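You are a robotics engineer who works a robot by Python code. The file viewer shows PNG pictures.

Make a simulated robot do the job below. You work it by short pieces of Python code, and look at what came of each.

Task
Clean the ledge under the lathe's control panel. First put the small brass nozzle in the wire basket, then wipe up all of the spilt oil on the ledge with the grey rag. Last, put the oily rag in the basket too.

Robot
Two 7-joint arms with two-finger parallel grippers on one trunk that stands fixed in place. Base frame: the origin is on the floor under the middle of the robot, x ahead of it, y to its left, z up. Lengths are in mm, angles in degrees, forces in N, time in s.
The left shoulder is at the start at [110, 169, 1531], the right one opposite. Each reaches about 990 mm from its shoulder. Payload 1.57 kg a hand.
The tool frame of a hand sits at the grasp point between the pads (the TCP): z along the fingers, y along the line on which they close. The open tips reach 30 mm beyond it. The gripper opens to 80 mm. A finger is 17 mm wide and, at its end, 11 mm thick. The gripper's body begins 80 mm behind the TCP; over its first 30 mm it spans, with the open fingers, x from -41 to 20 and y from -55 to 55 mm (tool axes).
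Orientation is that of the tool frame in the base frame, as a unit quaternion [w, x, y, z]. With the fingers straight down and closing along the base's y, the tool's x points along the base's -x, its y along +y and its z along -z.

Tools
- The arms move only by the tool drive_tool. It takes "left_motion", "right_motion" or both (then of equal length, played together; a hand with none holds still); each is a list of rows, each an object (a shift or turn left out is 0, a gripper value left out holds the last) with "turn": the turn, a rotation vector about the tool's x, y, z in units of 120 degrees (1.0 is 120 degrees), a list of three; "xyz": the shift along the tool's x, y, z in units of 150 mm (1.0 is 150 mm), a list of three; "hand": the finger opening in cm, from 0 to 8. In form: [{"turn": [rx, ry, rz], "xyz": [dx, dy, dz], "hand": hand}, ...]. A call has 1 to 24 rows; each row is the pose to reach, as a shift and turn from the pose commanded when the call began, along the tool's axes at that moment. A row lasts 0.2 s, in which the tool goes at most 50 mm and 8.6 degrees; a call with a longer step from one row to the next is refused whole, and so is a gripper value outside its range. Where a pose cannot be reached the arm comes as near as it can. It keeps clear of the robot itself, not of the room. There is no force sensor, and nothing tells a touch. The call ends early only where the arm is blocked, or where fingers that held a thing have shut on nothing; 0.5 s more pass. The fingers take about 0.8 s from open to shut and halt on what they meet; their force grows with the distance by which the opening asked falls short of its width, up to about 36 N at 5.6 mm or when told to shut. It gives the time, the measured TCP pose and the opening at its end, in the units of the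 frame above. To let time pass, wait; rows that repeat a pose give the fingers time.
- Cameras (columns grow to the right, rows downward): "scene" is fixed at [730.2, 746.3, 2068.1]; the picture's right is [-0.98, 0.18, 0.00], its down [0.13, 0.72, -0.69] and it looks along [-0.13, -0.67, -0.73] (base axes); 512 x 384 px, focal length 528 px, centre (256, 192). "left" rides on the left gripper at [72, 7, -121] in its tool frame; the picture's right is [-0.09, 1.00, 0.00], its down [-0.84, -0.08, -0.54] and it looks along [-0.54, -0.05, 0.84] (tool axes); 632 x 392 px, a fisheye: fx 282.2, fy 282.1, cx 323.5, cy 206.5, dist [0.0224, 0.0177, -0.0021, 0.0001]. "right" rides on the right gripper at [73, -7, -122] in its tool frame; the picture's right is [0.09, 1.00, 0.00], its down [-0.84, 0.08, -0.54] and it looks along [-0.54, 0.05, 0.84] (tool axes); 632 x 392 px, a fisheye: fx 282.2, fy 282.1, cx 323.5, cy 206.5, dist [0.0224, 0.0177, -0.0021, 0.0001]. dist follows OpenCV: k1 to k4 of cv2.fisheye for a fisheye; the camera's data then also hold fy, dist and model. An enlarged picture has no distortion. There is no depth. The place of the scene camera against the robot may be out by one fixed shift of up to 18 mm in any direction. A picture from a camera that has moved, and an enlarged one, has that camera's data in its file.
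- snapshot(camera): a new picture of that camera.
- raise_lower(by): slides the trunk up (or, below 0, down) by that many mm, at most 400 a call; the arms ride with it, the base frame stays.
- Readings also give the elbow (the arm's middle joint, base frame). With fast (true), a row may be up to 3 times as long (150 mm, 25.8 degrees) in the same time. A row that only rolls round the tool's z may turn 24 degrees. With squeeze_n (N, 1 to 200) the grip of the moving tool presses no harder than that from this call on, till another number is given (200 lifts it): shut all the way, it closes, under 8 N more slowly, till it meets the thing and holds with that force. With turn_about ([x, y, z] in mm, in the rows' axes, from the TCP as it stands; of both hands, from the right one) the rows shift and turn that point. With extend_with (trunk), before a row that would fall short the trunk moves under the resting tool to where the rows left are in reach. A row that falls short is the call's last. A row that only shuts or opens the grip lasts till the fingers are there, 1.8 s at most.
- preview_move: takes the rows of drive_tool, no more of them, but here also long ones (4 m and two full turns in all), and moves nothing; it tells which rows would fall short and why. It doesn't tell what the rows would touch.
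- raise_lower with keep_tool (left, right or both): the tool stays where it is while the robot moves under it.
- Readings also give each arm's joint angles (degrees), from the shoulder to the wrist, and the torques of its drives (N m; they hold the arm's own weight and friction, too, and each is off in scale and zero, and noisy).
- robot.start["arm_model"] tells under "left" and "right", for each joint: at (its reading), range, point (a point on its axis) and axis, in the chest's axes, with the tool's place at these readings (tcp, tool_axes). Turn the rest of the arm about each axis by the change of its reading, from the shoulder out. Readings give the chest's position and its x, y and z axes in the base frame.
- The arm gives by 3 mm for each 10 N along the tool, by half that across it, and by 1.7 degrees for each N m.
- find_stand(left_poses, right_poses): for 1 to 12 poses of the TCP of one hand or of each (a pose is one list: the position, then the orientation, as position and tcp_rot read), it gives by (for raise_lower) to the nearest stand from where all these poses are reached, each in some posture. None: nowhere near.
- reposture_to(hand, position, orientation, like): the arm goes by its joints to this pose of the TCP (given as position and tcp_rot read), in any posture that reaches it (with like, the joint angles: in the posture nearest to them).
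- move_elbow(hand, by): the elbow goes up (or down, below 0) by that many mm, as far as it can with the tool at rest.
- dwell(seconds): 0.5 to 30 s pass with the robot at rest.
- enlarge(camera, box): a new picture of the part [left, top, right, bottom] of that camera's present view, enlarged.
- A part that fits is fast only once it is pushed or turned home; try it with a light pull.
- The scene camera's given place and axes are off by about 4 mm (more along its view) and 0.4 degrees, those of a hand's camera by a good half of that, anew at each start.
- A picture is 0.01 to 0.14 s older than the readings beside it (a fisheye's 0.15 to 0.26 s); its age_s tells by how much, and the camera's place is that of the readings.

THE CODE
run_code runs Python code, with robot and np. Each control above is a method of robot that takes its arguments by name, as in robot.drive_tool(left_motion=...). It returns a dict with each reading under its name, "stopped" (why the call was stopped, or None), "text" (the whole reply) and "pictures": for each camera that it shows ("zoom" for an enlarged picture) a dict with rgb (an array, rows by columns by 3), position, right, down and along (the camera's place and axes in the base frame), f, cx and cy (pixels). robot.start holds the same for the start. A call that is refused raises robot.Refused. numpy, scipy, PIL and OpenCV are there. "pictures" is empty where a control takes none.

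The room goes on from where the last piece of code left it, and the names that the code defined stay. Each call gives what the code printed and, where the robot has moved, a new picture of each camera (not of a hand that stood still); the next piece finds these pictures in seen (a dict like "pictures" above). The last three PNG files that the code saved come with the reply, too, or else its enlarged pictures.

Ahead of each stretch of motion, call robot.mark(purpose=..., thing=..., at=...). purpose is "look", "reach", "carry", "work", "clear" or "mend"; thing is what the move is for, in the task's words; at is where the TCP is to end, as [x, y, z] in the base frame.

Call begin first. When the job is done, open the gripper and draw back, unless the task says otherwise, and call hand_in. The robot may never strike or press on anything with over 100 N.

Request:
begin()

```text
The code runs in /workdir/runs/start0.
time: 0.0
left_position: [638.6, 35.4, 1276.9]
left_tcp_rot: [-0.001, -0.001, 1.0, 0.0]
left_finger_gap: 80.0
left_joint angles: [33.3, 37.3, -29.3, 4.7, 21.2, -39.6, 34.2]
left_joint torques: [-0.71, 10.76, 3.87, 4.76, 0.07, -0.08, 0.01]
left_elbow: [475.5, 144.1, 1497.0]
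right_position: [654.6, -169.4, 1186.6]
right_tcp_rot: [-0.001, 0.0, 1.0, 0.0]
right_finger_gap: 80.1
right_joint angles: [53.3, 37.4, -34.8, 0.5, 20.9, -33.1, 18.3]
right_joint torques: [0.78, 11.33, 4.7, 4.74, -0.17, -0.09, 0.1]
right_elbow: [466.5, -231.8, 1458.1]
trunk travel left (down, up): [-845.0, 45.0]
chest position: [5.1, -0.0, 1446.1]
chest axes: [[1.0, 0.0, -0.0034], [0.0, 1.0, 0.0004], [0.0034, -0.0004, 1.0]]
at 0 s; pictures: scene, right, left
```

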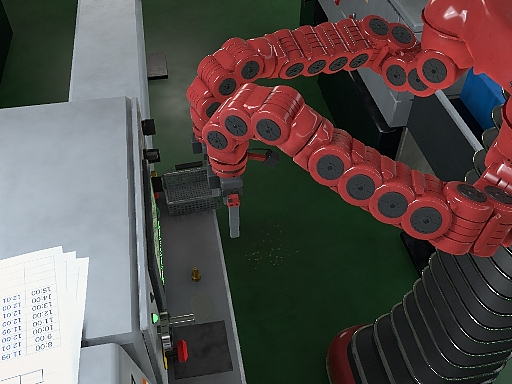

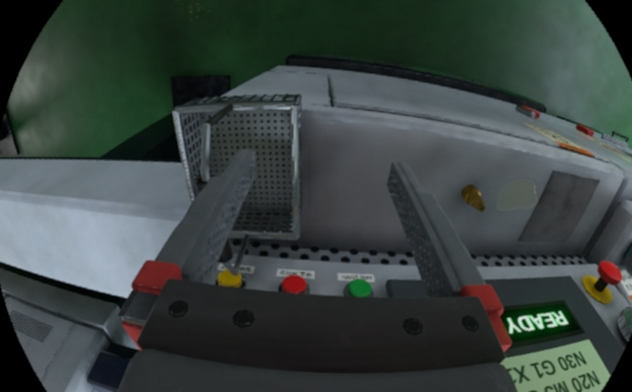

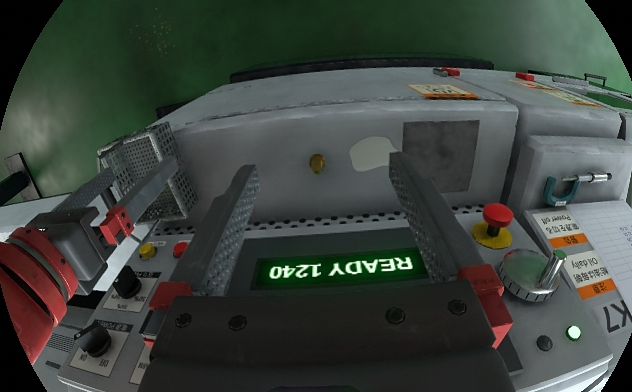

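```python
from PIL import Image
import cv2
print(robot.start.keys())
for k,v in robot.start['pictures'].items():
    print(k,{a:(b if a!='rgb' else b.shape) for a,b in v.items()})
print(robot.start['arm_model'])
z1=robot.enlarge(camera='scene',box=[130,230,290,384])
z2=robot.enlarge(camera='scene',box=[130,130,270,250])
z3=robot.enlarge(camera='left',box=[280,90,520,240])
print(z3['text'])
```

```text
dict_keys(['stopped', 'text', 'time', 'left_position', 'left_tcp_rot', 'left_finger_gap', 'left_joint angles', 'left_joint torques', 'left_elbow', 'right_position', 'right_tcp_rot', 'right_finger_gap', 'right_joint angles', 'right_joint torques', 'right_elbow', 'trunk travel left (down, up)', 'chest position', 'chest axes', 'pictures', 'arm_model'])
scene {'position': array([ 730.2,  746.3, 2068.1]), 'right': array([-0.9832,  0.1825,  0.    ]), 'down': array([ 0.1327,  0.7151, -0.6863]), 'along': array([-0.1252, -0.6747, -0.7274]), 'f': 527.5, 'cx': 256.0, 'cy': 192.0, 'age_s': 0.033, 'rgb': (384, 512, 3)}
right {'position': array([ 583.2, -177.9, 1308.4]), 'right': array([-0.0918,  0.9957,  0.0024]), 'down': array([0.8372, 0.0758, 0.5415]), 'along': array([ 0.539 ,  0.0518, -0.8407]), 'f': 282.2, 'cx': 323.5, 'cy': 206.5, 'fy': 282.1, 'dist': array([ 0.0224,  0.0177, -0.0021,  0.0001]), 'model': 'fisheye', 'age_s': 0.242, 'rgb': (392, 632, 3)}
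left {'position': array([ 566.3,   40.8, 1398.1]), 'right': array([ 9.090e-02,  9.958e-01, -3.000e-04]), 'down': array([ 0.837 , -0.0762,  0.542 ]), 'along': array([ 0.5397, -0.0495, -0.8404]), 'f': 282.2, 'cx': 323.5, 'cy': 206.5, 'fy': 282.1, 'dist': array([ 0.0224,  0.0177, -0.0021,  0.0001]), 'model': 'fisheye', 'age_s': 0.212, 'rgb': (392, 632, 3)}
{'left': {'at': [33.26, 37.25, -29.3, 4.74, 21.16, -39.62, 34.15], 'range': [[-141.0, 141.0], [-24.0, 37.0], [-36.0, 36.0], [-17.0, 37.0], [-164.0, 164.0], [-39.0, 39.0], [-172.0, 172.0]], 'point': [[104.8, 169.9, 85.9], [180.8, 219.4, -60.1], [279.9, 250.8, -19.8], [469.4, 143.0, 51.2], [511.1, 114.8, 79.2], [628.1, 35.8, 51.1], [628.4, 35.7, -8.9]], 'axis': [[-0.0034, 0.0004, 1.0], [1.6453, -2.5086, 0.0065], [-0.6261, -0.4059, 1.8556], [-1.5041, -3.4824, -1.2691], [-0.723, 0.4898, -0.4871], [-1.6796, -2.4858, -0.0066], [-0.0053, 0.0009, 1.0]], 'slides': [False, False, False, False, False, False, False], 'tcp': [629.2, 35.6, -163.9], 'tool_axes': [[-1.0, -0.0019, -0.0053], [-0.0019, 1.0, -0.0009], [0.0053, -0.0009, -1.0]]}, 'right': {'at': [53.33, 37.38, -34.78, 0.46, 20.93, -33.07, 18.28], 'range': [[-141.0, 141.0], [-24.0, 37.0], [-36.0, 36.0], [-17.0, 37.0], [-164.0, 164.0], [-39.0, 39.0], [-172.0, 172.0]], 'point': [[104.8, -168.8, 86.0], [159.3, -241.5, -59.7], [243.6, -299.8, -19.9], [460.4, -229.8, 13.7], [514.3, -212.0, 23.2], [645.6, -168.7, -39.0], [645.9, -168.7, -99.0]], 'axis': [[0.0034, -0.0004, -1.0], [-2.4061, -1.7918, -0.0076], [0.4565, -0.6052, -1.8508], [0.9479, -3.6185, 1.4169], [0.9365, 0.3097, 0.1645], [0.9411, -2.8486, 0.0058], [0.0051, -0.0004, -1.0]], 'slides': [False, False, False, False, False, False, False], 'tcp': [646.7, -168.8, -254.0], 'tool_axes': [[-1.0, -0.0001, -0.0051], [-0.0001, 1.0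, -0.0004], [0.0051, -0.0004, -1.0]]}}
2.16 times; it has an f, cx and cy of its own
at 0 s; pictures: 002_zoom.png, 003_zoom.png, 004_zoom.png
```

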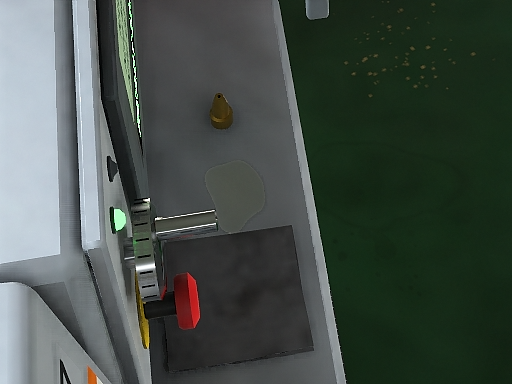

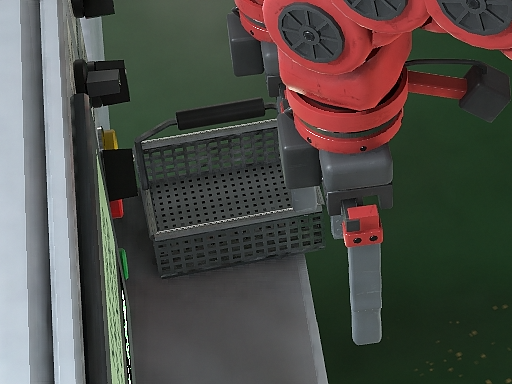

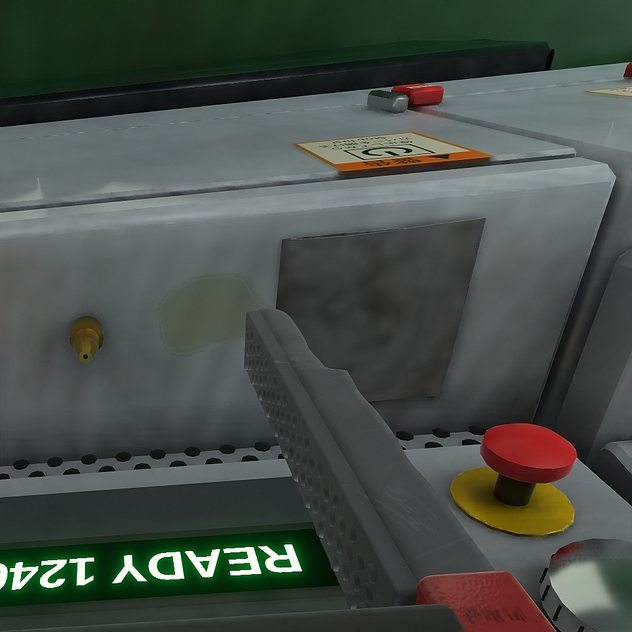

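```python
from scipy.spatial.transform import Rotation as Rot
def ray(p,u,v):
    fx=p['f']; fy=p.get('fy',fx)
    x=(u-p['cx'])/fx; y=(v-p['cy'])/fy
    if p.get('model')=='fisheye':
        rd=np.hypot(x,y); th=rd; k=p['dist']
        for i in range(20):
            th=th-(th*(1+k[0]*th**2+k[1]*th**4+k[2]*th**6+k[3]*th**8)-rd)/(1+3*k[0]*th**2+5*k[1]*th**4+7*k[2]*th**6+9*k[3]*th**8)
        d=np.array([np.sin(th)*x/max(rd,1e-9),np.sin(th)*y/max(rd,1e-9),np.cos(th)])
    else:
        d=np.array([x,y,1.0])
    w=d[0]*np.array(p['right'])+d[1]*np.array(p['down'])+d[2]*np.array(p['along'])
    return np.array(p['position'],float), w/np.linalg.norm(w)
def proj(p,P):
    q=np.array(P,float)-p['position']
    c=np.array([q@p['right'],q@p['down'],q@p['along']])
    fx=p['f']; fy=p.get('fy',fx)
    if p.get('model')=='fisheye':
        r=np.hypot(c[0],c[1]); th=np.arctan2(r,c[2]);k=p['dist']
        rd=th*(1+k[0]*th**2+k[1]*th**4+k[2]*th**6+k[3]*th**8)
        return np.array([p['cx']+fx*rd*c[0]/r,p['cy']+fy*rd*c[1]/r])
    return np.array([p['cx']+fx*c[0]/c[2],p['cy']+fy*c[1]/c[2]])
def tri(*obs):
    A=np.zeros((3,3));b=np.zeros(3);R=[]
    for p,u,v in obs:
        o,d=ray(p,u,v);M=np.eye(3)-np.outer(d,d);A+=M;b+=M@o;R.append((o,M))
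    X=np.linalg.solve(A,b)
    return X.round(1),[round(float(np.linalg.norm(M@(X-o))),1) for o,M in R]
def onz(p,u,v,z):
    o,d=ray(p,u,v); return (o+d*(z-o[2])/d[2]).round(1)
S0=robot.start['pictures']
Z1=z1['pictures']['zoom'];Z2=z2['pictures']['zoom'];Z3=z3['pictures']['zoom']
print({a:b for a,b in Z3.items() if a!='rgb'})
Z4=robot.enlarge(camera='right',box=[440,130,620,270])['pictures']['zoom']
Z5=robot.enlarge(camera='right',box=[150,70,340,270])['pictures']['zoom']
Z6=robot.enlarge(camera='left',box=[70,100,240,270])['pictures']['zoom']
```

```text
{'position': array([ 566.3,   40.8, 1398.1]), 'right': array([ 9.090e-02,  9.958e-01, -3.000e-04]), 'down': array([ 0.837 , -0.0762,  0.542 ]), 'along': array([ 0.5397, -0.0495, -0.8404]), 'f': 609.2, 'cx': 99.7, 'cy': 431.0, 'age_s': 0.212}
at 0 s; pictures: 005_zoom.png, 006_zoom.png, 007_zoom.png
```

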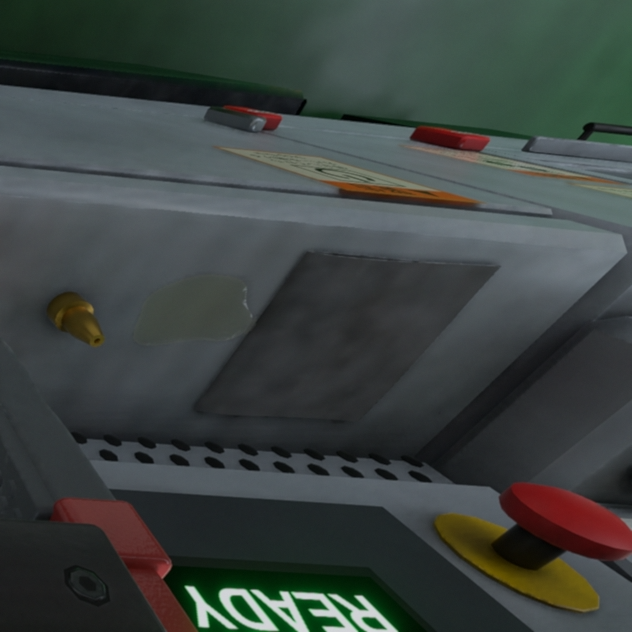

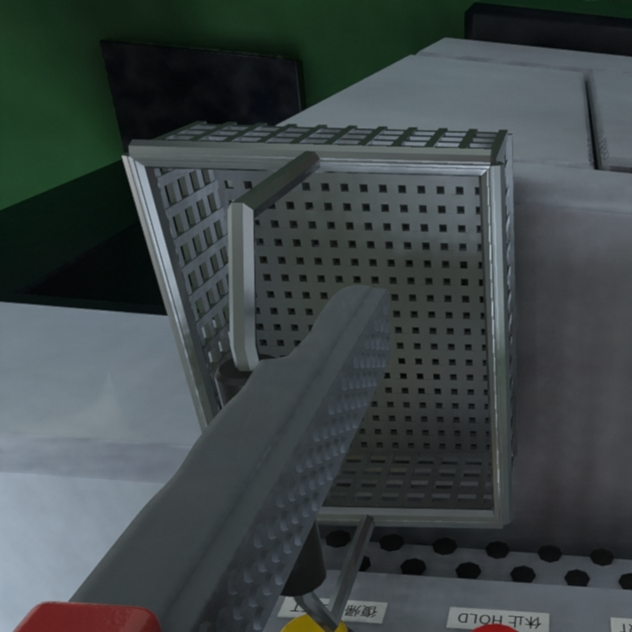

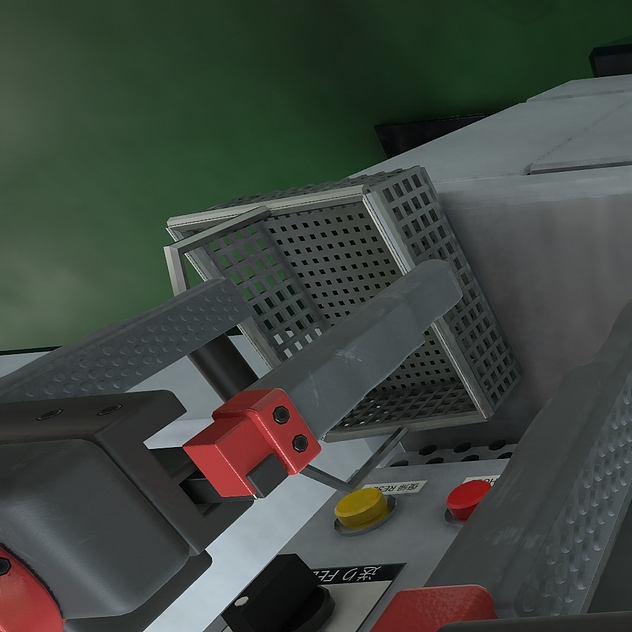

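```python
pts={
'noz tip':[(Z3,85.5,356.5),(Z4,97,342),(Z1,220,96)],
'rag near-right':[(Z3,282,239),(Z4,308,252),(Z1,292,226)],
'rag near-left':[(Z3,486,219),(Z4,500,266),(Z1,314,349)],
'rag far-left':[(Z3,442,396),(Z4,355,420),(Z1,168,371)],
'rag far-right':[(Z4,195,410),(Z1,160,241)],
'estop':[(Z3,529,447),(Z4,570,513),(Z1,194,301)],
'basket near-left top':[(Z5,500,152),(Z6,366,187),(Z2,322,207)],
'basket near-right top':[(Z5,127,150),(Z6,168,222)],
'basket far-left top':[(Z5,504,521),(Z6,488,419),(Z2,153,237)],
'handle near base':[(Z5,314,158),(Z6,268,212)],
'handle far base':[(Z5,368,520),(Z6,403,430)],
'handle near knee':[(Z5,240,207),(Z6,172,248)],
}
for k,o in pts.items():
    print(k,tri(*o), tri(*o[:2]) if len(o)>2 else '')
```

```text
noz tip (array([ 733.5,   21.1, 1056.5]), [5.1, 4.4, 5.0]) (array([ 725.8,   17.6, 1066.6]), [0.3, 0.3])
rag near-right (array([ 683.1,  147. , 1020.5]), [5.3, 6.0, 7.3]) (array([ 675.6,  139.2, 1032.7]), [0.2, 0.2])
rag near-left (array([ 681. ,  265.7, 1023.3]), [4.0, 6.0, 7.7]) (array([ 674.2,  256.6, 1033. ]), [0.6, 0.6])
rag far-left (array([ 802.9,  264.3, 1024.1]), [3.6, 4.8, 6.3]) (array([ 794.3,  257. , 1031.8]), [0.0, 0.0])
rag far-right (array([ 803.8,  145.6, 1025.5]), [3.1, 3.1]) 
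estop (array([ 773.6,  258.5, 1127.5]), [3.8, 4.8, 3.8]) (array([ 764.6,  247.1, 1135.8]), [0.2, 0.2])
basket near-left top (array([ 641. , -199.8, 1058.4]), [6.5, 6.2, 8.3]) (array([ 633.8, -194.7, 1074.2]), [1.4, 1.4])
basket near-right top (array([ 644.2, -310.3, 1067.3]), [0.4, 0.4]) 
basket far-left top (array([ 785.4, -190.7, 1061.3]), [2.6, 5.4, 3.4]) (array([ 776. , -187.7, 1073.4]), [0.5, 0.5])
handle near base (array([ 641.5, -251.6, 1071.9]), [1.7, 1.7]) 
handle far base (array([ 779.3, -242.6, 1074.1]), [0.1, 0.1]) 
handle near knee (array([ 641.1, -254.1, 1125.4]), [0.8, 0.8])
at 0 s; pictures: none, as the robot has not moved
```

```python
A=np.zeros((3,3));b=np.zeros(3)
for k,o in pts.items():
    if len(o)>2:
        X,_=tri(*o[:2]); oo,d=ray(*o[2]); M=np.eye(3)-np.outer(d,d); A+=M;b+=M@(X-oo)
        print(k,(M@(X-oo)).round(1))
sh=np.linalg.solve(A+0.05*np.eye(3),b);print(sh)
def fix(p):
    q=dict(p);q['position']=np.array(p['position'])+sh;return q
Z1f=fix(Z1);Z2f=fix(Z2)
Za=robot.enlarge(camera='scene',box=[170,250,234,298])['pictures']['zoom']
Zb=robot.enlarge(camera='left',box=[290,125,400,200])['pictures']['zoom']
Zc=robot.enlarge(camera='left',box=[440,170,610,370])['pictures']['zoom']
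```

```text
noz tip [-12.5  -7.9   5.6]
rag near-right [-15.  -11.5   7.1]
rag near-left [-14.7 -10.8   5.6]
rag far-left [-14.4  -8.    2.6]
estop [-12.6 -12.9   6. ]
basket near-left top [-16.2  -5.7   6.6]
basket far-left top [-11.   -6.7   5.6]
[-13.69938344 -11.29405481   2.29480771]
at 0 s; pictures: 008_zoom.png, 009_zoom.png, 010_zoom.png
```

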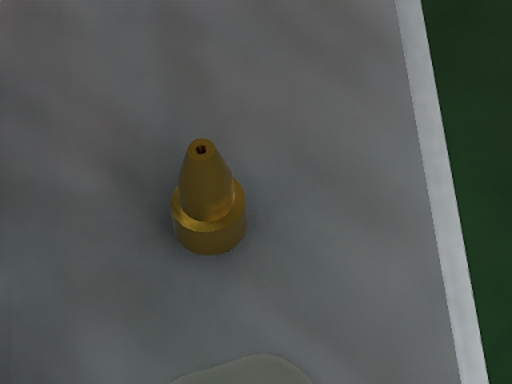

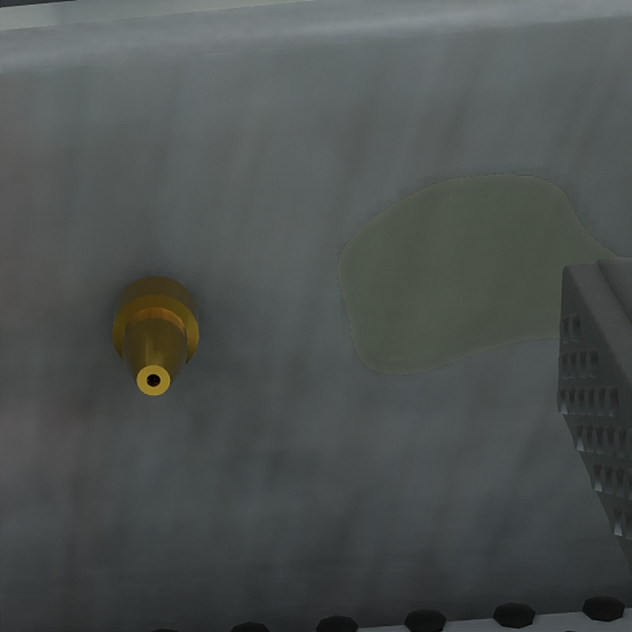

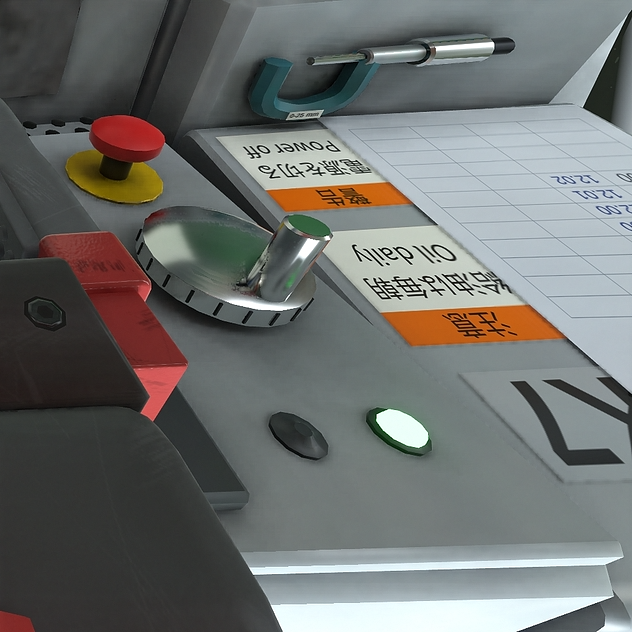

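```python
Zaf=fix(Za)
print('noz tip',tri((Zb,153.5,380),(Z4,97,342),(Zaf,201,149.5)))
print('hw handle tip',tri((Zc,308,226),(Z1f,217,221)))
print('hw handle base',tri((Zc,270,287),(Z1f,156,226)))
print('green lamp',tri((Zc,402,428),(Z1f,119,219)))
print('estop',tri((Zc,128,133),(Z1f,195,301),(Z4,570,513)))
print('estop base',tri((Zc,114,176),(Z1f,146,307),(Z4,515,555),(Z3,513,497)))
print('screen corner', tri((Z4,382,507),(Z1f,140,198)))
print('panel corner top', tri((Zc,620,542),(Z1f,100,250)))
L=S0['left'];Rr=S0['right'];Sf=fix(S0['scene'])
print('yellow btn',tri((Z6,360,503),(Rr,229,281)))
print('red btn',tri((Z6,468,495),(Rr,293,285)))
def topview(p,z,x0=600,x1=860,y0=-340,y1=340,s=1.5):
    # image: up = +x , right = -y
    H=int((x1-x0)*s);W=int((y1-y0)*s)
    X,Y=np.meshgrid(x1-np.arange(H)/s,y1-np.arange(W)/s,indexing='ij')
    q=np.stack([X,Y,np.full_like(X,z)],-1)-p['position']
    c=np.stack([q@p['right'],q@p['down'],q@p['along']],-1)
    fx=p['f']; fy=p.get('fy',fx)
    if p.get('model')=='fisheye':
        r=np.hypot(c[...,0],c[...,1]); th=np.arctan2(r,c[...,2]);k=p['dist']
        rd=th*(1+k[0]*th**2+k[1]*th**4+k[2]*th**6+k[3]*th**8)
        u=p['cx']+fx*rd*c[...,0]/r;v=p['cy']+fy*rd*c[...,1]/r
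    else:
        u=p['cx']+fx*c[...,0]/c[...,2];v=p['cy']+fy*c[...,1]/c[...,2]
    im=cv2.remap(np.ascontiguousarray(p['rgb']),u.astype(np.float32),v.astype(np.float32),cv2.INTER_CUBIC)
    for x in range(int(np.ceil(x0/50)*50),x1+1,50):
        r=int((x1-x)*s);cv2.line(im,(0,r),(12,r),(255,255,0));cv2.putText(im,str(x),(14,r+4),0,0.35,(255,255,0))
    for y in range(int(np.ceil(y0/50)*50),y1+1,50):
        r=int((y1-y)*s);cv2.line(im,(r,H-8),(r,H),(255,255,0));cv2.putText(im,str(y),(r-10,H-10),0,0.35,(255,255,0))
    return im
Image.fromarray(np.vstack([topview(p,1031) for p in (L,Rr,Sf)])).save('top.png')
```

```text
noz tip (array([ 725.6,   17.4, 1067. ]), [0.4, 0.3, 0.2])
hw handle tip (array([ 736.7,  251.3, 1247.8]), [0.4, 0.4])
hw handle base (array([ 777.2,  250.1, 1250. ]), [1.6, 1.6])
green lamp (array([ 798.3,  269.9, 1301.9]), [0.3, 0.3])
estop (array([ 764.3,  249. , 1134.6]), [1.0, 1.9, 0.9])
estop base (array([ 799.6,  248.5, 1135.8]), [1.3, 0.3, 0.6, 0.8])
screen corner (array([ 787.3,  157.6, 1131.9]), [12.1, 12.1])
panel corner top (array([ 806.9,  310.9, 1337. ]), [0.1, 0.1])
yellow btn (array([ 800.1, -253.1, 1119.5]), [2.5, 2.5])
red btn (array([ 798.5, -187.7, 1119.5]), [1.3, 1.3])
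at 0 s; pictures: top.png
```

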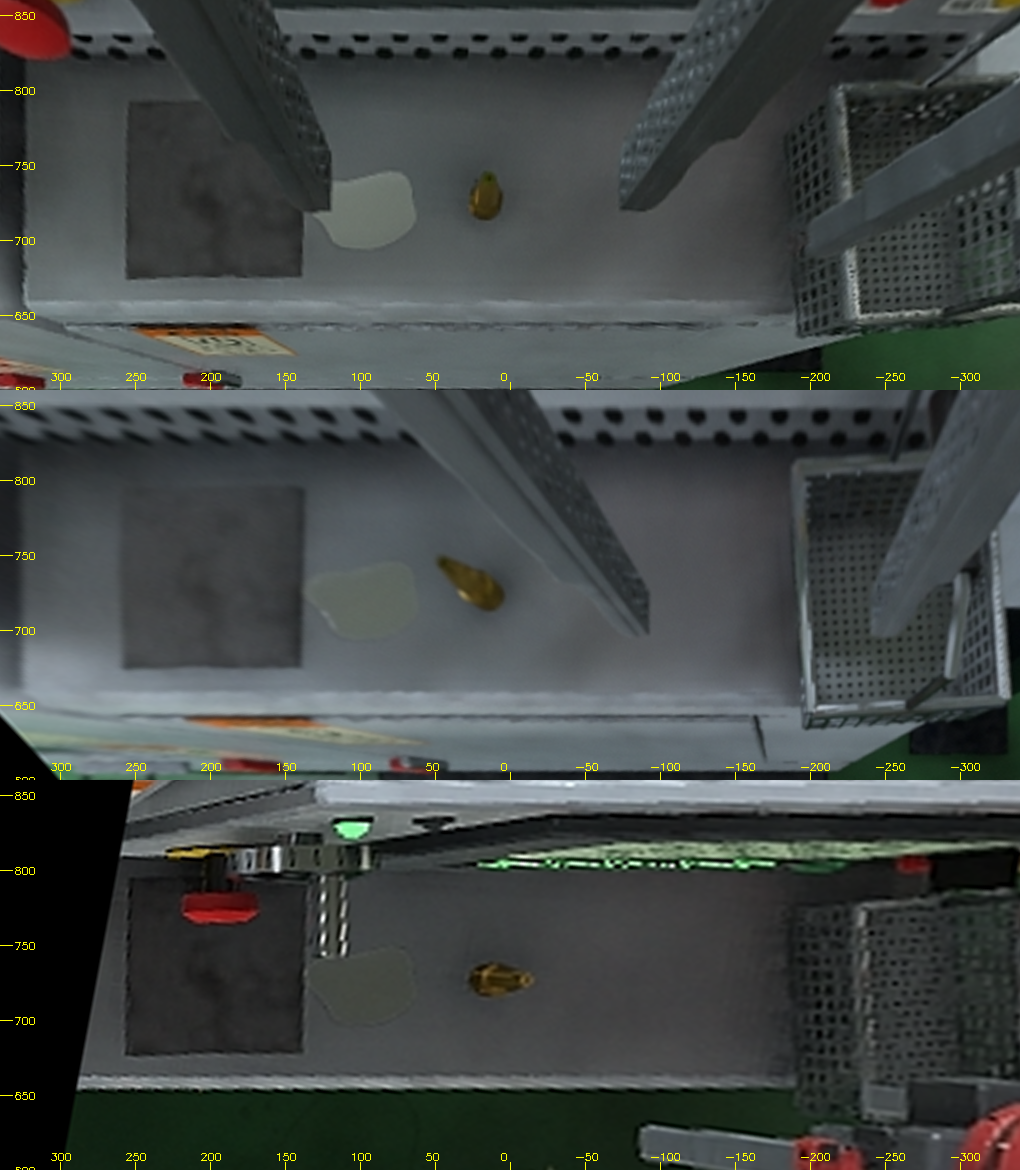

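```python
Zd=fix(robot.enlarge(camera='scene',box=[140,80,320,250])['pictures']['zoom'])
im=np.ascontiguousarray(cv2.resize(Zd['rgb'],None,fx=2,fy=2,interpolation=cv2.INTER_CUBIC))
P=np.array(robot.start['left_position'])
for h,r in [(-30,10),(80,41),(150,45),(215,55)]:
    pl=np.array([proj(Zd,P+[r*np.cos(t),r*np.sin(t),h])*2 for t in np.linspace(0,2*np.pi,40)]).astype(np.int32)
    cv2.polylines(im,[pl],True,(255,255,0),1)
Image.fromarray(im).save('wr.png')
Ze=fix(robot.enlarge(camera='scene',box=[150,150,240,225])['pictures']['zoom'])
Image.fromarray(cv2.resize(np.clip(Ze['rgb']*1.6,0,255).astype(np.uint8),None,fx=2,fy=2,interpolation=cv2.INTER_CUBIC)).save('bk.png')
for k,o in pts.items():
    print(k,tri(*[(fix(p) if p is Z1 or p is Z2 else p,u,v) for p,u,v in o]))
```

```text
noz tip (array([ 725.1,   17.3, 1067.5]), [0.4, 0.6, 0.5])
rag near-right (array([ 676.5,  140.6, 1030.7]), [0.8, 0.8, 0.6])
rag near-left (array([ 674.7,  257.3, 1032.2]), [0.4, 1.0, 0.6])
rag far-left (array([ 793.9,  255.3, 1033.3]), [0.9, 0.6, 1.2])
rag far-right (array([ 793.1,  136. , 1034. ]), [0.7, 0.7])
estop (array([ 764.8,  248.9, 1134.6]), [1.3, 0.5, 1.7])
basket near-left top (array([ 634.8, -195.4, 1073.9]), [2.4, 0.5, 2.0])
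basket near-right top (array([ 644.2, -310.3, 1067.3]), [0.4, 0.4])
basket far-left top (array([ 773.8, -186.9, 1075.9]), [0.7, 1.3, 0.8])
handle near base (array([ 641.5, -251.6, 1071.9]), [1.7, 1.7])
handle far base (array([ 779.3, -242.6, 1074.1]), [0.1, 0.1])
handle near knee (array([ 641.1, -254.1, 1125.4]), [0.8, 0.8])
at 0 s; pictures: wr.png, bk.png
```

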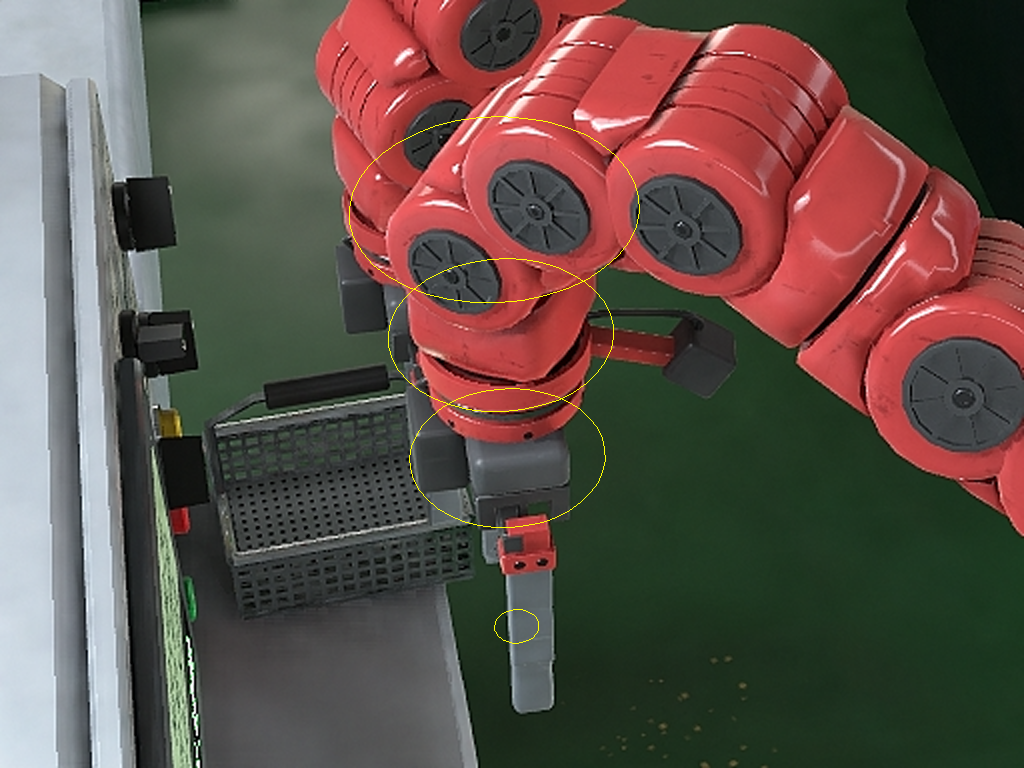

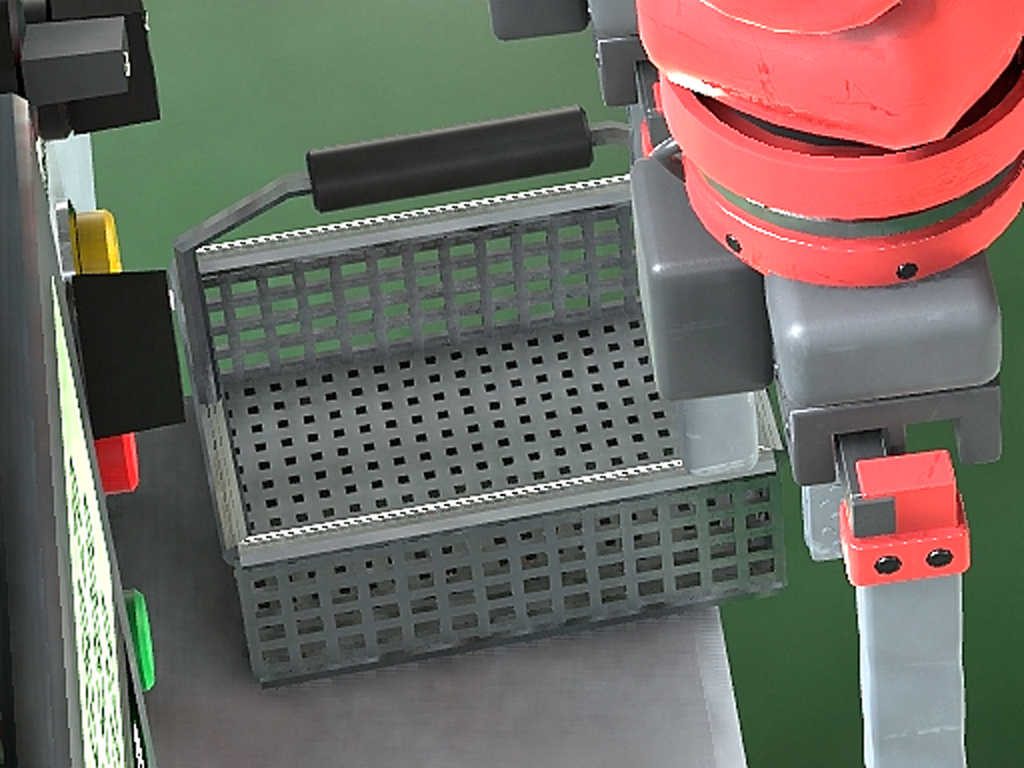

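```python
def ony(p,u,v,y):
    o,d=ray(p,u,v); return (o+d*(y-o[1])/d[1]).round(1)
print('grip ends',ony(Ze,311/2,181/2,-245.5),ony(Ze,588/2,137/2,-249.5),'knee',ony(Ze,186/2,247/2,-243))
print('far-left bottom',onz(Ze,262/2,686/2,1031),'near-left bottom',onz(Ze,786/2,588/2,1031))
print('far-left top',onz(Ze,236/2,548/2,1075),'far right top',onz(Ze,190/2,250/2,1075))
from scipy.spatial.transform import Slerp
from scipy.interpolate import PchipInterpolator
R0=Rot.from_matrix([[-1,0,0],[0,1,0],[0,0,-1]])
def ori(tilt=0,yaw=0,lean=0):
    # tilt: fingers toward +x (before yaw); lean: wrist toward +y
    return Rot.from_euler('x',-lean,degrees=True)*Rot.from_euler('z',yaw,degrees=True)*Rot.from_euler('y',-tilt,degrees=True)*R0
def q2R(q): return Rot.from_quat([q[1],q[2],q[3],q[0]])
def R2q(R): q=R.as_quat(); return [float(q[3]),float(q[0]),float(q[1]),float(q[2])]
def tcp(tip,R,back=0): return np.array(tip,float)-R.apply([0,0,30+back])
cmd={h:(np.array(robot.start[h+'_position'],float),q2R(robot.start[h+'_tcp_rot']),8.0) for h in('left','right')}
def rows(h,poses):
    p0,Ra,_=cmd[h]
    return [{'xyz':[float(a) for a in Ra.inv().apply(p-p0)/150],'turn':[float(a) for a in (Ra.inv()*R).as_rotvec(degrees=True)/120],'hand':float(g)} for p,R,g in poses]
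def bez(ctrl,t):
    c=[np.array(a,float) for a in ctrl]
    while len(c)>1: c=[(1-t)*a+t*b for a,b in zip(c[:-1],c[1:])]
    return c[0]
def ease(n,a=0.25):
    t=np.linspace(0,1,2001);v=np.minimum(1,np.minimum(t,1-t)/a);s=np.cumsum(v);s/=s[-1]
    return np.interp(np.arange(1,n+1)/n,t,s)
def path(start,via,end,n,rspan=(0,1),gspan=(0,1)):
    p0,Ra,g0=start;p1,Rb,g1=end
    ts=np.linspace(0,1,400);C=np.array([bez([p0]+list(via)+[p1],t) for t in ts])
    s=np.r_[0,np.cumsum(np.linalg.norm(np.diff(C,axis=0),axis=1))];s=s/s[-1] if s[-1]>0 else ts
    sl=Slerp([0,1],Rot.concatenate([Ra,Rb]));out=[]
    for e in ease(n):
        p=np.array([np.interp(e,s,C[:,i]) for i in range(3)])
        r=np.clip((e-rspan[0])/(rspan[1]-rspan[0]),0,1);g=np.clip((e-gspan[0])/(gspan[1]-gspan[0]),0,1)
        out.append((p,sl(r),g0+(g1-g0)*g))
    return out
def steps(h,poses):
    a=[cmd[h]]+poses
    return max(np.linalg.norm(b[0]-c[0]) for b,c in zip(a,a[1:])).round(1),max(np.degrees((b[1].inv()*c[1]).magnitude()) for b,c in zip(a,a[1:])).round(1)
def prev(**k):
    for h in k: print(h,steps(h,k[h]))
    print(robot.preview_move(**{h+'_motion':rows(h,v) for h,v in k.items()})['text'])
def go(opts={},**k):
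    global last
    r=robot.drive_tool(**{h+'_motion':rows(h,v) for h,v in k.items()},**opts);last=r
    print('stopped:',r['stopped'],'t',r['time'])
    for h,v in k.items():
        cmd[h]=v[-1]
        print(h,'pos',r[h+'_position'],'err',(np.array(r[h+'_position'])-v[-1][0]).round(1),'roterr',(q2R(r[h+'_tcp_rot'])*v[-1][1].inv()).as_rotvec(degrees=True).round(2),'gap',r[h+'_finger_gap'],'\n  q',r[h+'_joint angles'],'\n  tq',r[h+'_joint torques'])
    if r['stopped']: print(r['text'])
    return r
Rn=ori(18);Rb=ori(18,-87);Rg=ori(15)
NT=[726.3,17.4,1035.5]
P=lambda p,R:[float(a) for a in p]+R2q(R)
print(robot.find_stand(right_poses=[P(tcp(NT,Rn),Rn),P(tcp([700,-228,1037],Rb),Rb),P(tcp([700,-228,1037],Rb,70),Rb)],
  left_poses=[P(tcp([733,197,1029],Rg),Rg),P(tcp([745,30,1029],Rg),Rg),P(tcp([710,-240,1060],ori(5,0,30)),ori(5,0,30))])['text'])
pr=path(cmd['right'],[[675,-30,1170]],(tcp(NT,Rn,55),Rn,4.5),9)
pl=path(cmd['left'],[[670,180,1240]],(tcp([733,197,1032],Rg,65),Rg,6.0),9)
prev(left=pl,right=pr)
```

```text
grip ends [ 741.8 -245.5 1142.9] [ 672.7 -249.5 1142.2] knee [ 774.5 -243.  1128.4]
far-left bottom [ 771.6 -181.9 1031. ] near-left bottom [ 636.5 -190.6 1031. ]
far-left top [ 772.3 -189.5 1075. ] far right top [ 776.8 -297.1 1075. ]
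by: None
left (np.float64(36.7), np.float64(2.2))
right (np.float64(30.9), np.float64(2.7))
every row is in reach
at 0 s; pictures: scene
```

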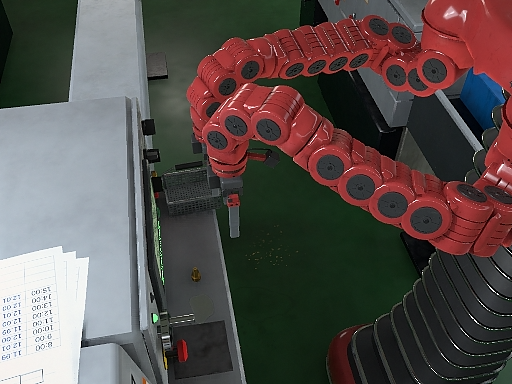

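```python
def fs(h,p,R): return robot.find_stand(**{h+'_poses':[P(p,R)]})['text']
for h in ('right','left'):
    print(h,'noz',fs(h,tcp(NT,Rn),Rn))
    for nm,R in [('yaw-87',ori(18,-87)),('yaw-87 t12',ori(12,-87)),('yaw-70',ori(18,-70)),('yaw-60',ori(20,-60)),('yaw+93',ori(-18,93))]:
        print(h,nm,fs(h,tcp([700,-228,1037],R),R),fs(h,tcp([700,-228,1037],R,70),R))
    print(h,'rag',fs(h,tcp([733,197,1029],Rg),Rg),fs(h,tcp([745,30,1029],Rg),Rg))
    for t,l in [(5,30),(15,30),(15,20)]:
        print(h,'ragbasket',t,l,fs(h,tcp([710,-240,1060],ori(t,0,l)),ori(t,0,l)))
```

```text
right noz by: None
right yaw-87 by: -100.0 by: 0.0
right yaw-87 t12 by: -100.0 by: 0.0
right yaw-70 by: 0.0 by: 0.0
right yaw-60 by: 0.0 by: 0.0
right yaw+93 by: -100.0 by: 0.0
right rag by: None by: None
right ragbasket 5 30 by: -100.0
right ragbasket 15 30 by: 0.0
right ragbasket 15 20 by: 0.0
left noz by: 0.0
left yaw-87 by: None by: None
left yaw-87 t12 by: None by: None
left yaw-70 by: None by: None
left yaw-60 by: None by: None
left yaw+93 by: None by: None
left rag by: 0.0 by: -100.0
left ragbasket 5 30 by: None
left ragbasket 15 30 by: None
left ragbasket 15 20 by: None
at 0 s; pictures: scene
```

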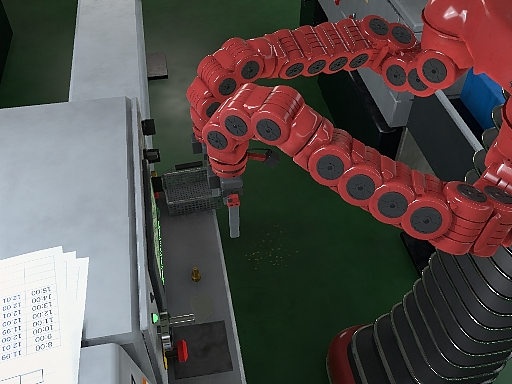

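```python
import time
t0=time.time()
for t,y in [(20,0),(25,0),(30,0),(20,15),(25,15),(18,20)]:
    R=ori(t,y);print('right noz',t,y,fs('right',tcp(NT,R),R))
for t,y,l in [(25,0,30),(30,0,25),(35,0,25),(30,-45,0),(35,-45,0),(40,-45,0),(40,-60,0),(45,-35,0),(45,-87,0),(30,-35,0)]:
    R=ori(t,y,l);print('left bask',t,y,l,R.apply([0,0,1]).round(2),fs('left',tcp([705,-235,1060],R),R),fs('left',tcp([700,-215,1130],R),R))
print(time.time()-t0)
```

```text
right noz 20 0 by: None
right noz 25 0 by: None
right noz 30 0 by: None
right noz 20 15 by: None
right noz 25 15 by: None
right noz 18 20 by: None
left bask 25 0 30 [ 0.42 -0.45 -0.78] by: None by: None
left bask 30 0 25 [ 0.5  -0.37 -0.78] by: 0.0 by: None
left bask 35 0 25 [ 0.57 -0.35 -0.74] by: 0.0 by: None
left bask 30 -45 0 [ 0.35 -0.35 -0.87] by: None by: None
left bask 35 -45 0 [ 0.41 -0.41 -0.82] by: None by: None
left bask 40 -45 0 [ 0.45 -0.45 -0.77] by: -400.0 by: None
left bask 40 -60 0 [ 0.32 -0.56 -0.77] by: None by: None
left bask 45 -35 0 [ 0.58 -0.41 -0.71] by: 0.0 by: 0.0
left bask 45 -87 0 [ 0.04 -0.71 -0.71] by: None by: 0.0
left bask 30 -35 0 [ 0.41 -0.29 -0.87] by: None by: None
4.927172660827637
at 0 s; pictures: scene
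```

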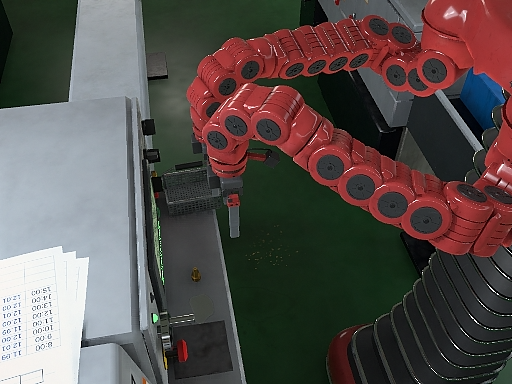

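```python
Rk=ori(10,0,28)
LP=(tcp([733,197,1032],Rg,65),Rg,6.0)
Rpark=ori(15,-30);RP=(np.array([540.,-400,1200]),Rpark,4)
seq=[(pl[4],pr[4]),(LP,pr[-1]),(LP,(tcp(NT,Rn),Rn,4.5)),
 (LP,(tcp([705,-80,1100],ori(18,-40)),ori(18,-40),2)),
 (LP,(tcp([700,-228,1037],Rb,65),Rb,2)),(LP,(tcp([700,-228,1037],Rb),Rb,2)),(LP,(tcp([700,-228,1037],Rb,65),Rb,4)),
 (LP,(np.array([590.,-220,1190]),ori(15,-60),4)),(LP,RP),
 ((tcp([733,197,1029],Rg),Rg,6),RP),((tcp([745,30,1029],Rg),Rg,0),RP),
 ((tcp([710,-100,1150],ori(12,0,14)),ori(12,0,14),0),RP),
 ((tcp([700,-215,1140],Rk),Rk,0),RP),((tcp([708,-242,1060],Rk),Rk,0),RP)]
r=robot.preview_move(left_motion=rows('left',[s[0] for s in seq]),right_motion=rows('right',[s[1] for s in seq]));print(r['text'],r.keys())
```

```text
left hand would fall short: row 13, 14 (row 13: the arm would meet the other arm; short by 93.0 mm and 12.0 degrees; no clear posture reaches the last pose from here; it does with the tool turned by [-30.0, -2.0, -5.0] degrees about the base axes; with extend_with the robot looks for a place from which the rows are in reach)
right hand would fall short: row 8, 9, 10, 11, 12, 13, 14 (row 8: joint 3, 6 at its end (1 is at the shoulder); short by 84.0 mm and 18.0 degrees; no clear posture reaches the last pose from here; it does with the tool turned by [4.0, -14.0, 3.0] degrees about the base axes; with extend_with the robot looks for a place from which the rows are in reach) dict_keys(['stopped', 'text', 'left hand would fall short', 'right hand would fall short', 'pictures'])
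at 0 s; pictures: scene
```

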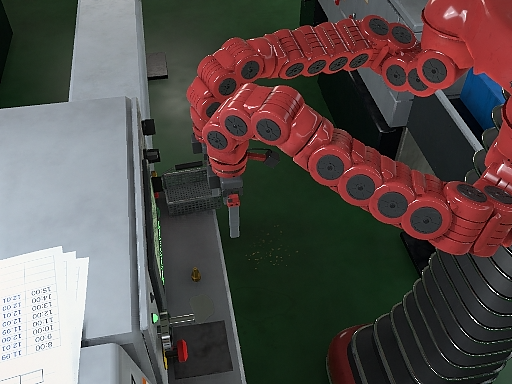

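```python
def tryseq(mid,RP,Rk=Rk):
    seq=[(pl[4],pr[4]),(LP,pr[-1]),(LP,(tcp(NT,Rn),Rn,4.5)),
     (LP,(tcp([705,-80,1100],ori(18,-40)),ori(18,-40),2)),
     (LP,(tcp([700,-228,1037],Rb,65),Rb,2)),(LP,(tcp([700,-228,1037],Rb),Rb,2)),(LP,(tcp([700,-228,1037],Rb,65),Rb,4)),
     (LP,mid),(LP,RP),
     ((tcp([733,197,1029],Rg),Rg,6),RP),((tcp([745,30,1029],Rg),Rg,0),RP),
     ((tcp([710,-100,1150],ori(12,0,14)),ori(12,0,14),0),RP),
     ((tcp([700,-215,1140],Rk),Rk,0),RP),((tcp([708,-242,1060],Rk),Rk,0),RP)]
    r=robot.preview_move(left_motion=rows('left',[s[0] for s in seq]),right_motion=rows('right',[s[1] for s in seq]));print(r['text'])
tryseq((np.array([660.,-215,1215]),ori(15,-60),4),(np.array([640.,-430,1230]),ori(15,-30),4))
tryseq((np.array([660.,-215,1215]),ori(15,-60),4),(np.array([640.,-430,1230]),ori(15,0),4))
```

```text
left hand would fall short: row 14 (row 14: the arm can't take that pose from this posture; short by 7.0 mm and 0.0 degrees; no clear posture reaches the last pose from here; it does with the tool turned by [-30.0, -2.0, -5.0] degrees about the base axes; with extend_with the robot looks for a place from which the rows are in reach)
right hand would fall short: row 8, 9, 10, 11, 12, 13, 14 (row 8: joint 3, 6 at its end (1 is at the shoulder); short by 5.0 mm and 1.0 degrees; another posture of the arm reaches the last pose; with extend_with the robot looks for a place from which the rows are in reach)
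right hand would fall short: row 8, 9, 10, 11, 12, 13, 14 (row 8: joint 3, 6 at its end (1 is at the shoulder); short by 5.0 mm and 1.0 degrees; another posture of the arm reaches the last pose; with extend_with the robot looks for a place from which the rows are in reach)
at 0 s; pictures: scene
```

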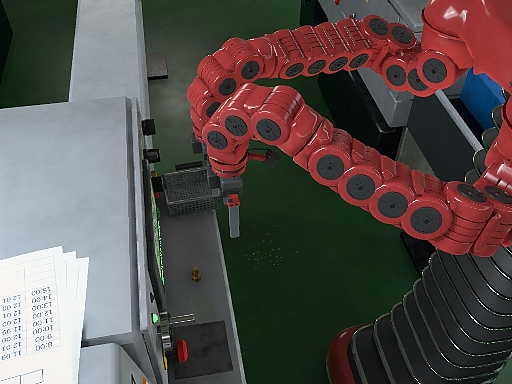

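```python
tryseq((np.array([670.,-215,1205]),ori(22,-50),4),(np.array([640.,-430,1210]),ori(20,-20),4),ori(20,0,28))
tryseq((np.array([600.,-210,1140]),ori(15,-45),4),(np.array([600.,-430,1160]),ori(15,-10),4),ori(15,0,32))
```

```text
right hand would fall short: row 8, 9, 10, 11, 12, 13 (row 8: joint 3, 6 at its end (1 is at the shoulder); short by 16.0 mm and 7.0 degrees; another posture of the arm reaches the last pose; with extend_with the robot looks for a place from which the rows are in reach)
right hand would fall short: row 8, 9, 10, 11, 12, 13, 14 (row 8: joint 3, 6 at its end (1 is at the shoulder); short by 56.0 mm and 23.0 degrees; the last pose is in reach with the trunk moved by -150.0 mm; with extend_with the robot looks for a place from which the rows are in reach)
at 0 s; pictures: scene
```

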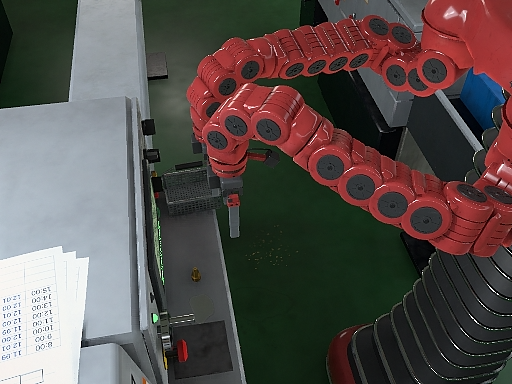

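```python
tryseq((np.array([690.,-210,1205]),ori(12,-70),4),(np.array([640.,-450,1220]),ori(8,-10),4),ori(20,0,28))
robot.mark(purpose='reach',thing='small brass nozzle',at=[float(a) for a in tcp(NT,Rn)])
pr=path(cmd['right'],[[675,-30,1170]],(tcp(NT,Rn,55),Rn,4.5),8)
pl=path(cmd['left'],[[670,180,1240]],(tcp([733,197,1032],Rg,65),Rg,6.0),8)
r1=go(left=pl,right=pr)
```

```text
every row is in reach
stopped: None t 3.3
left pos [706.8, 199.1, 1124.6] err [-1.6  2.1  0.8] roterr [0.11 0.07 0.01] gap 60.8 
  q [54.5, 22.1, -36.9, 8.8, -27.2, -33.6, 5.6] 
  tq [-1.34, 10.46, -5.72, 4.75, 0.07, 0.13, -0.02]
right pos [699.4, 17.8, 1118.6] err [-0.6  0.4  2.3] roterr [ 0.04 -0.06 -0.23] gap 45.9 
  q [23.7, 21.6, -32.7, 9.9, -34.0, -33.2, 25.2] 
  tq [0.25, 14.68, -3.53, 4.23, -0.31, 0.09, 0.17]
at 3 s; pictures: scene, right, left
```

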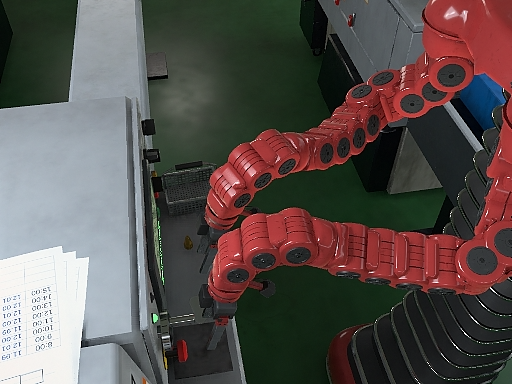

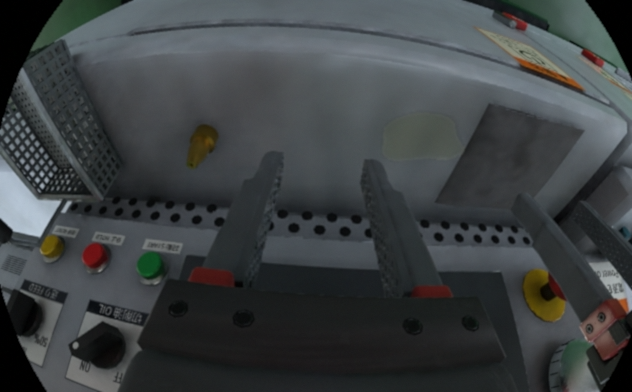

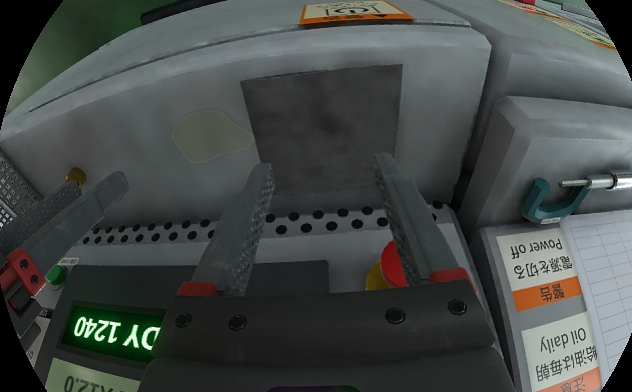

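```python
print(r1['text'])
S1=dict(seen)
A1=robot.enlarge(camera='right',box=[165,105,245,185])['pictures']['zoom']
A2=fix(robot.enlarge(camera='scene',box=[156,215,226,268])['pictures']['zoom'])
A3=robot.enlarge(camera='left',box=[45,145,115,215])['pictures']['zoom']
```

```text
time: 3.3
left_position: [706.8, 199.1, 1124.6]
left_tcp_rot: [0.13, 0.0, 0.992, 0.001]
left_finger_gap: 60.8
left_joint angles: [54.5, 22.1, -36.9, 8.8, -27.2, -33.6, 5.6]
left_joint torques: [-1.34, 10.46, -5.72, 4.75, 0.07, 0.13, -0.02]
left_elbow: [449.6, 216.7, 1333.0]
right_position: [699.4, 17.8, 1118.6]
right_tcp_rot: [0.157, 0.002, 0.988, 0.0]
right_finger_gap: 45.9
right_joint angles: [23.7, 21.6, -32.7, 9.9, -34.0, -33.2, 25.2]
right_joint torques: [0.25, 14.68, -3.53, 4.23, -0.31, 0.09, 0.17]
right_elbow: [443.8, -63.8, 1320.5]
left joints allow a turn about the tool's z of: [170.0, -180.0]
right joints allow a turn about the tool's z of: [150.0, -210.0]
trunk travel left (down, up): [-845.0, 45.0]
chest position: [4.8, 0.5, 1446.1]
chest axes: [[1.0, 0.0, -0.0032], [0.0, 1.0, -0.0006], [0.0032, 0.0006, 1.0]]
at 3 s; pictures: 087_zoom.png, 088_zoom.png, 089_zoom.png
```

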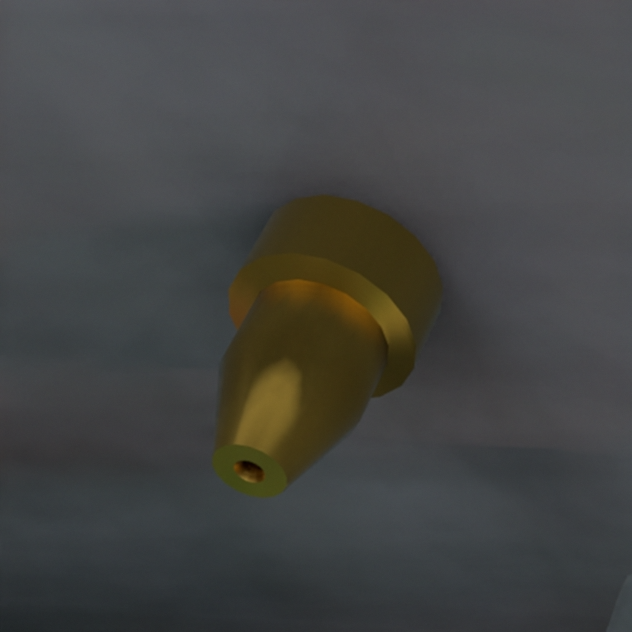

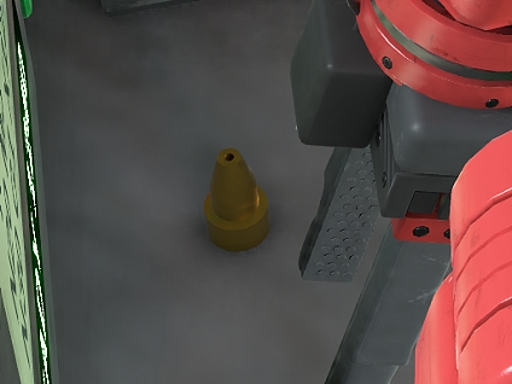

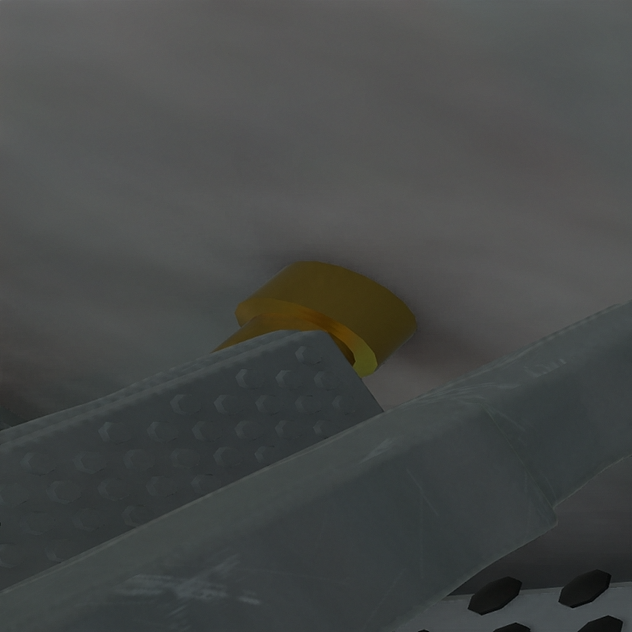

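```python
X,res=tri((A1,249,471),(A2,230,157));print(X,res, onz(A1,249,471,1067))
B1=robot.enlarge(camera='left',box=[160,45,420,225])['pictures']['zoom']
B2=robot.enlarge(camera='right',box=[370,80,600,230])['pictures']['zoom']
def circ(p,im,c,r,z,col=(255,0,0)):
    pl=np.array([proj(p,[c[0]+r*np.cos(t),c[1]+r*np.sin(t),z]) for t in np.linspace(0,2*np.pi,60)])
    cv2.polylines(im,[np.round(pl).astype(np.int32)],True,col,1)
ims=[]
for p in (A1,A2,A3):
    im=np.ascontiguousarray(p['rgb']).copy()
    circ(p,im,X,11,1031);circ(p,im,X,11,1043,(0,255,255));circ(p,im,X,4,X[2])
    ims.append(np.pad(im,((0,632-im.shape[0]),(0,0),(0,0))))
Image.fromarray(np.hstack(ims)).save('n.png')
Image.fromarray(B1['rgb']).save('b1.png');Image.fromarray(B2['rgb']).save('b2.png')
```

```text
[ 734.3  -81.6 1065.2] [0.3, 0.3] [ 732.8  -80.8 1067. ]
at 3 s; pictures: n.png, b1.png, b2.png
```

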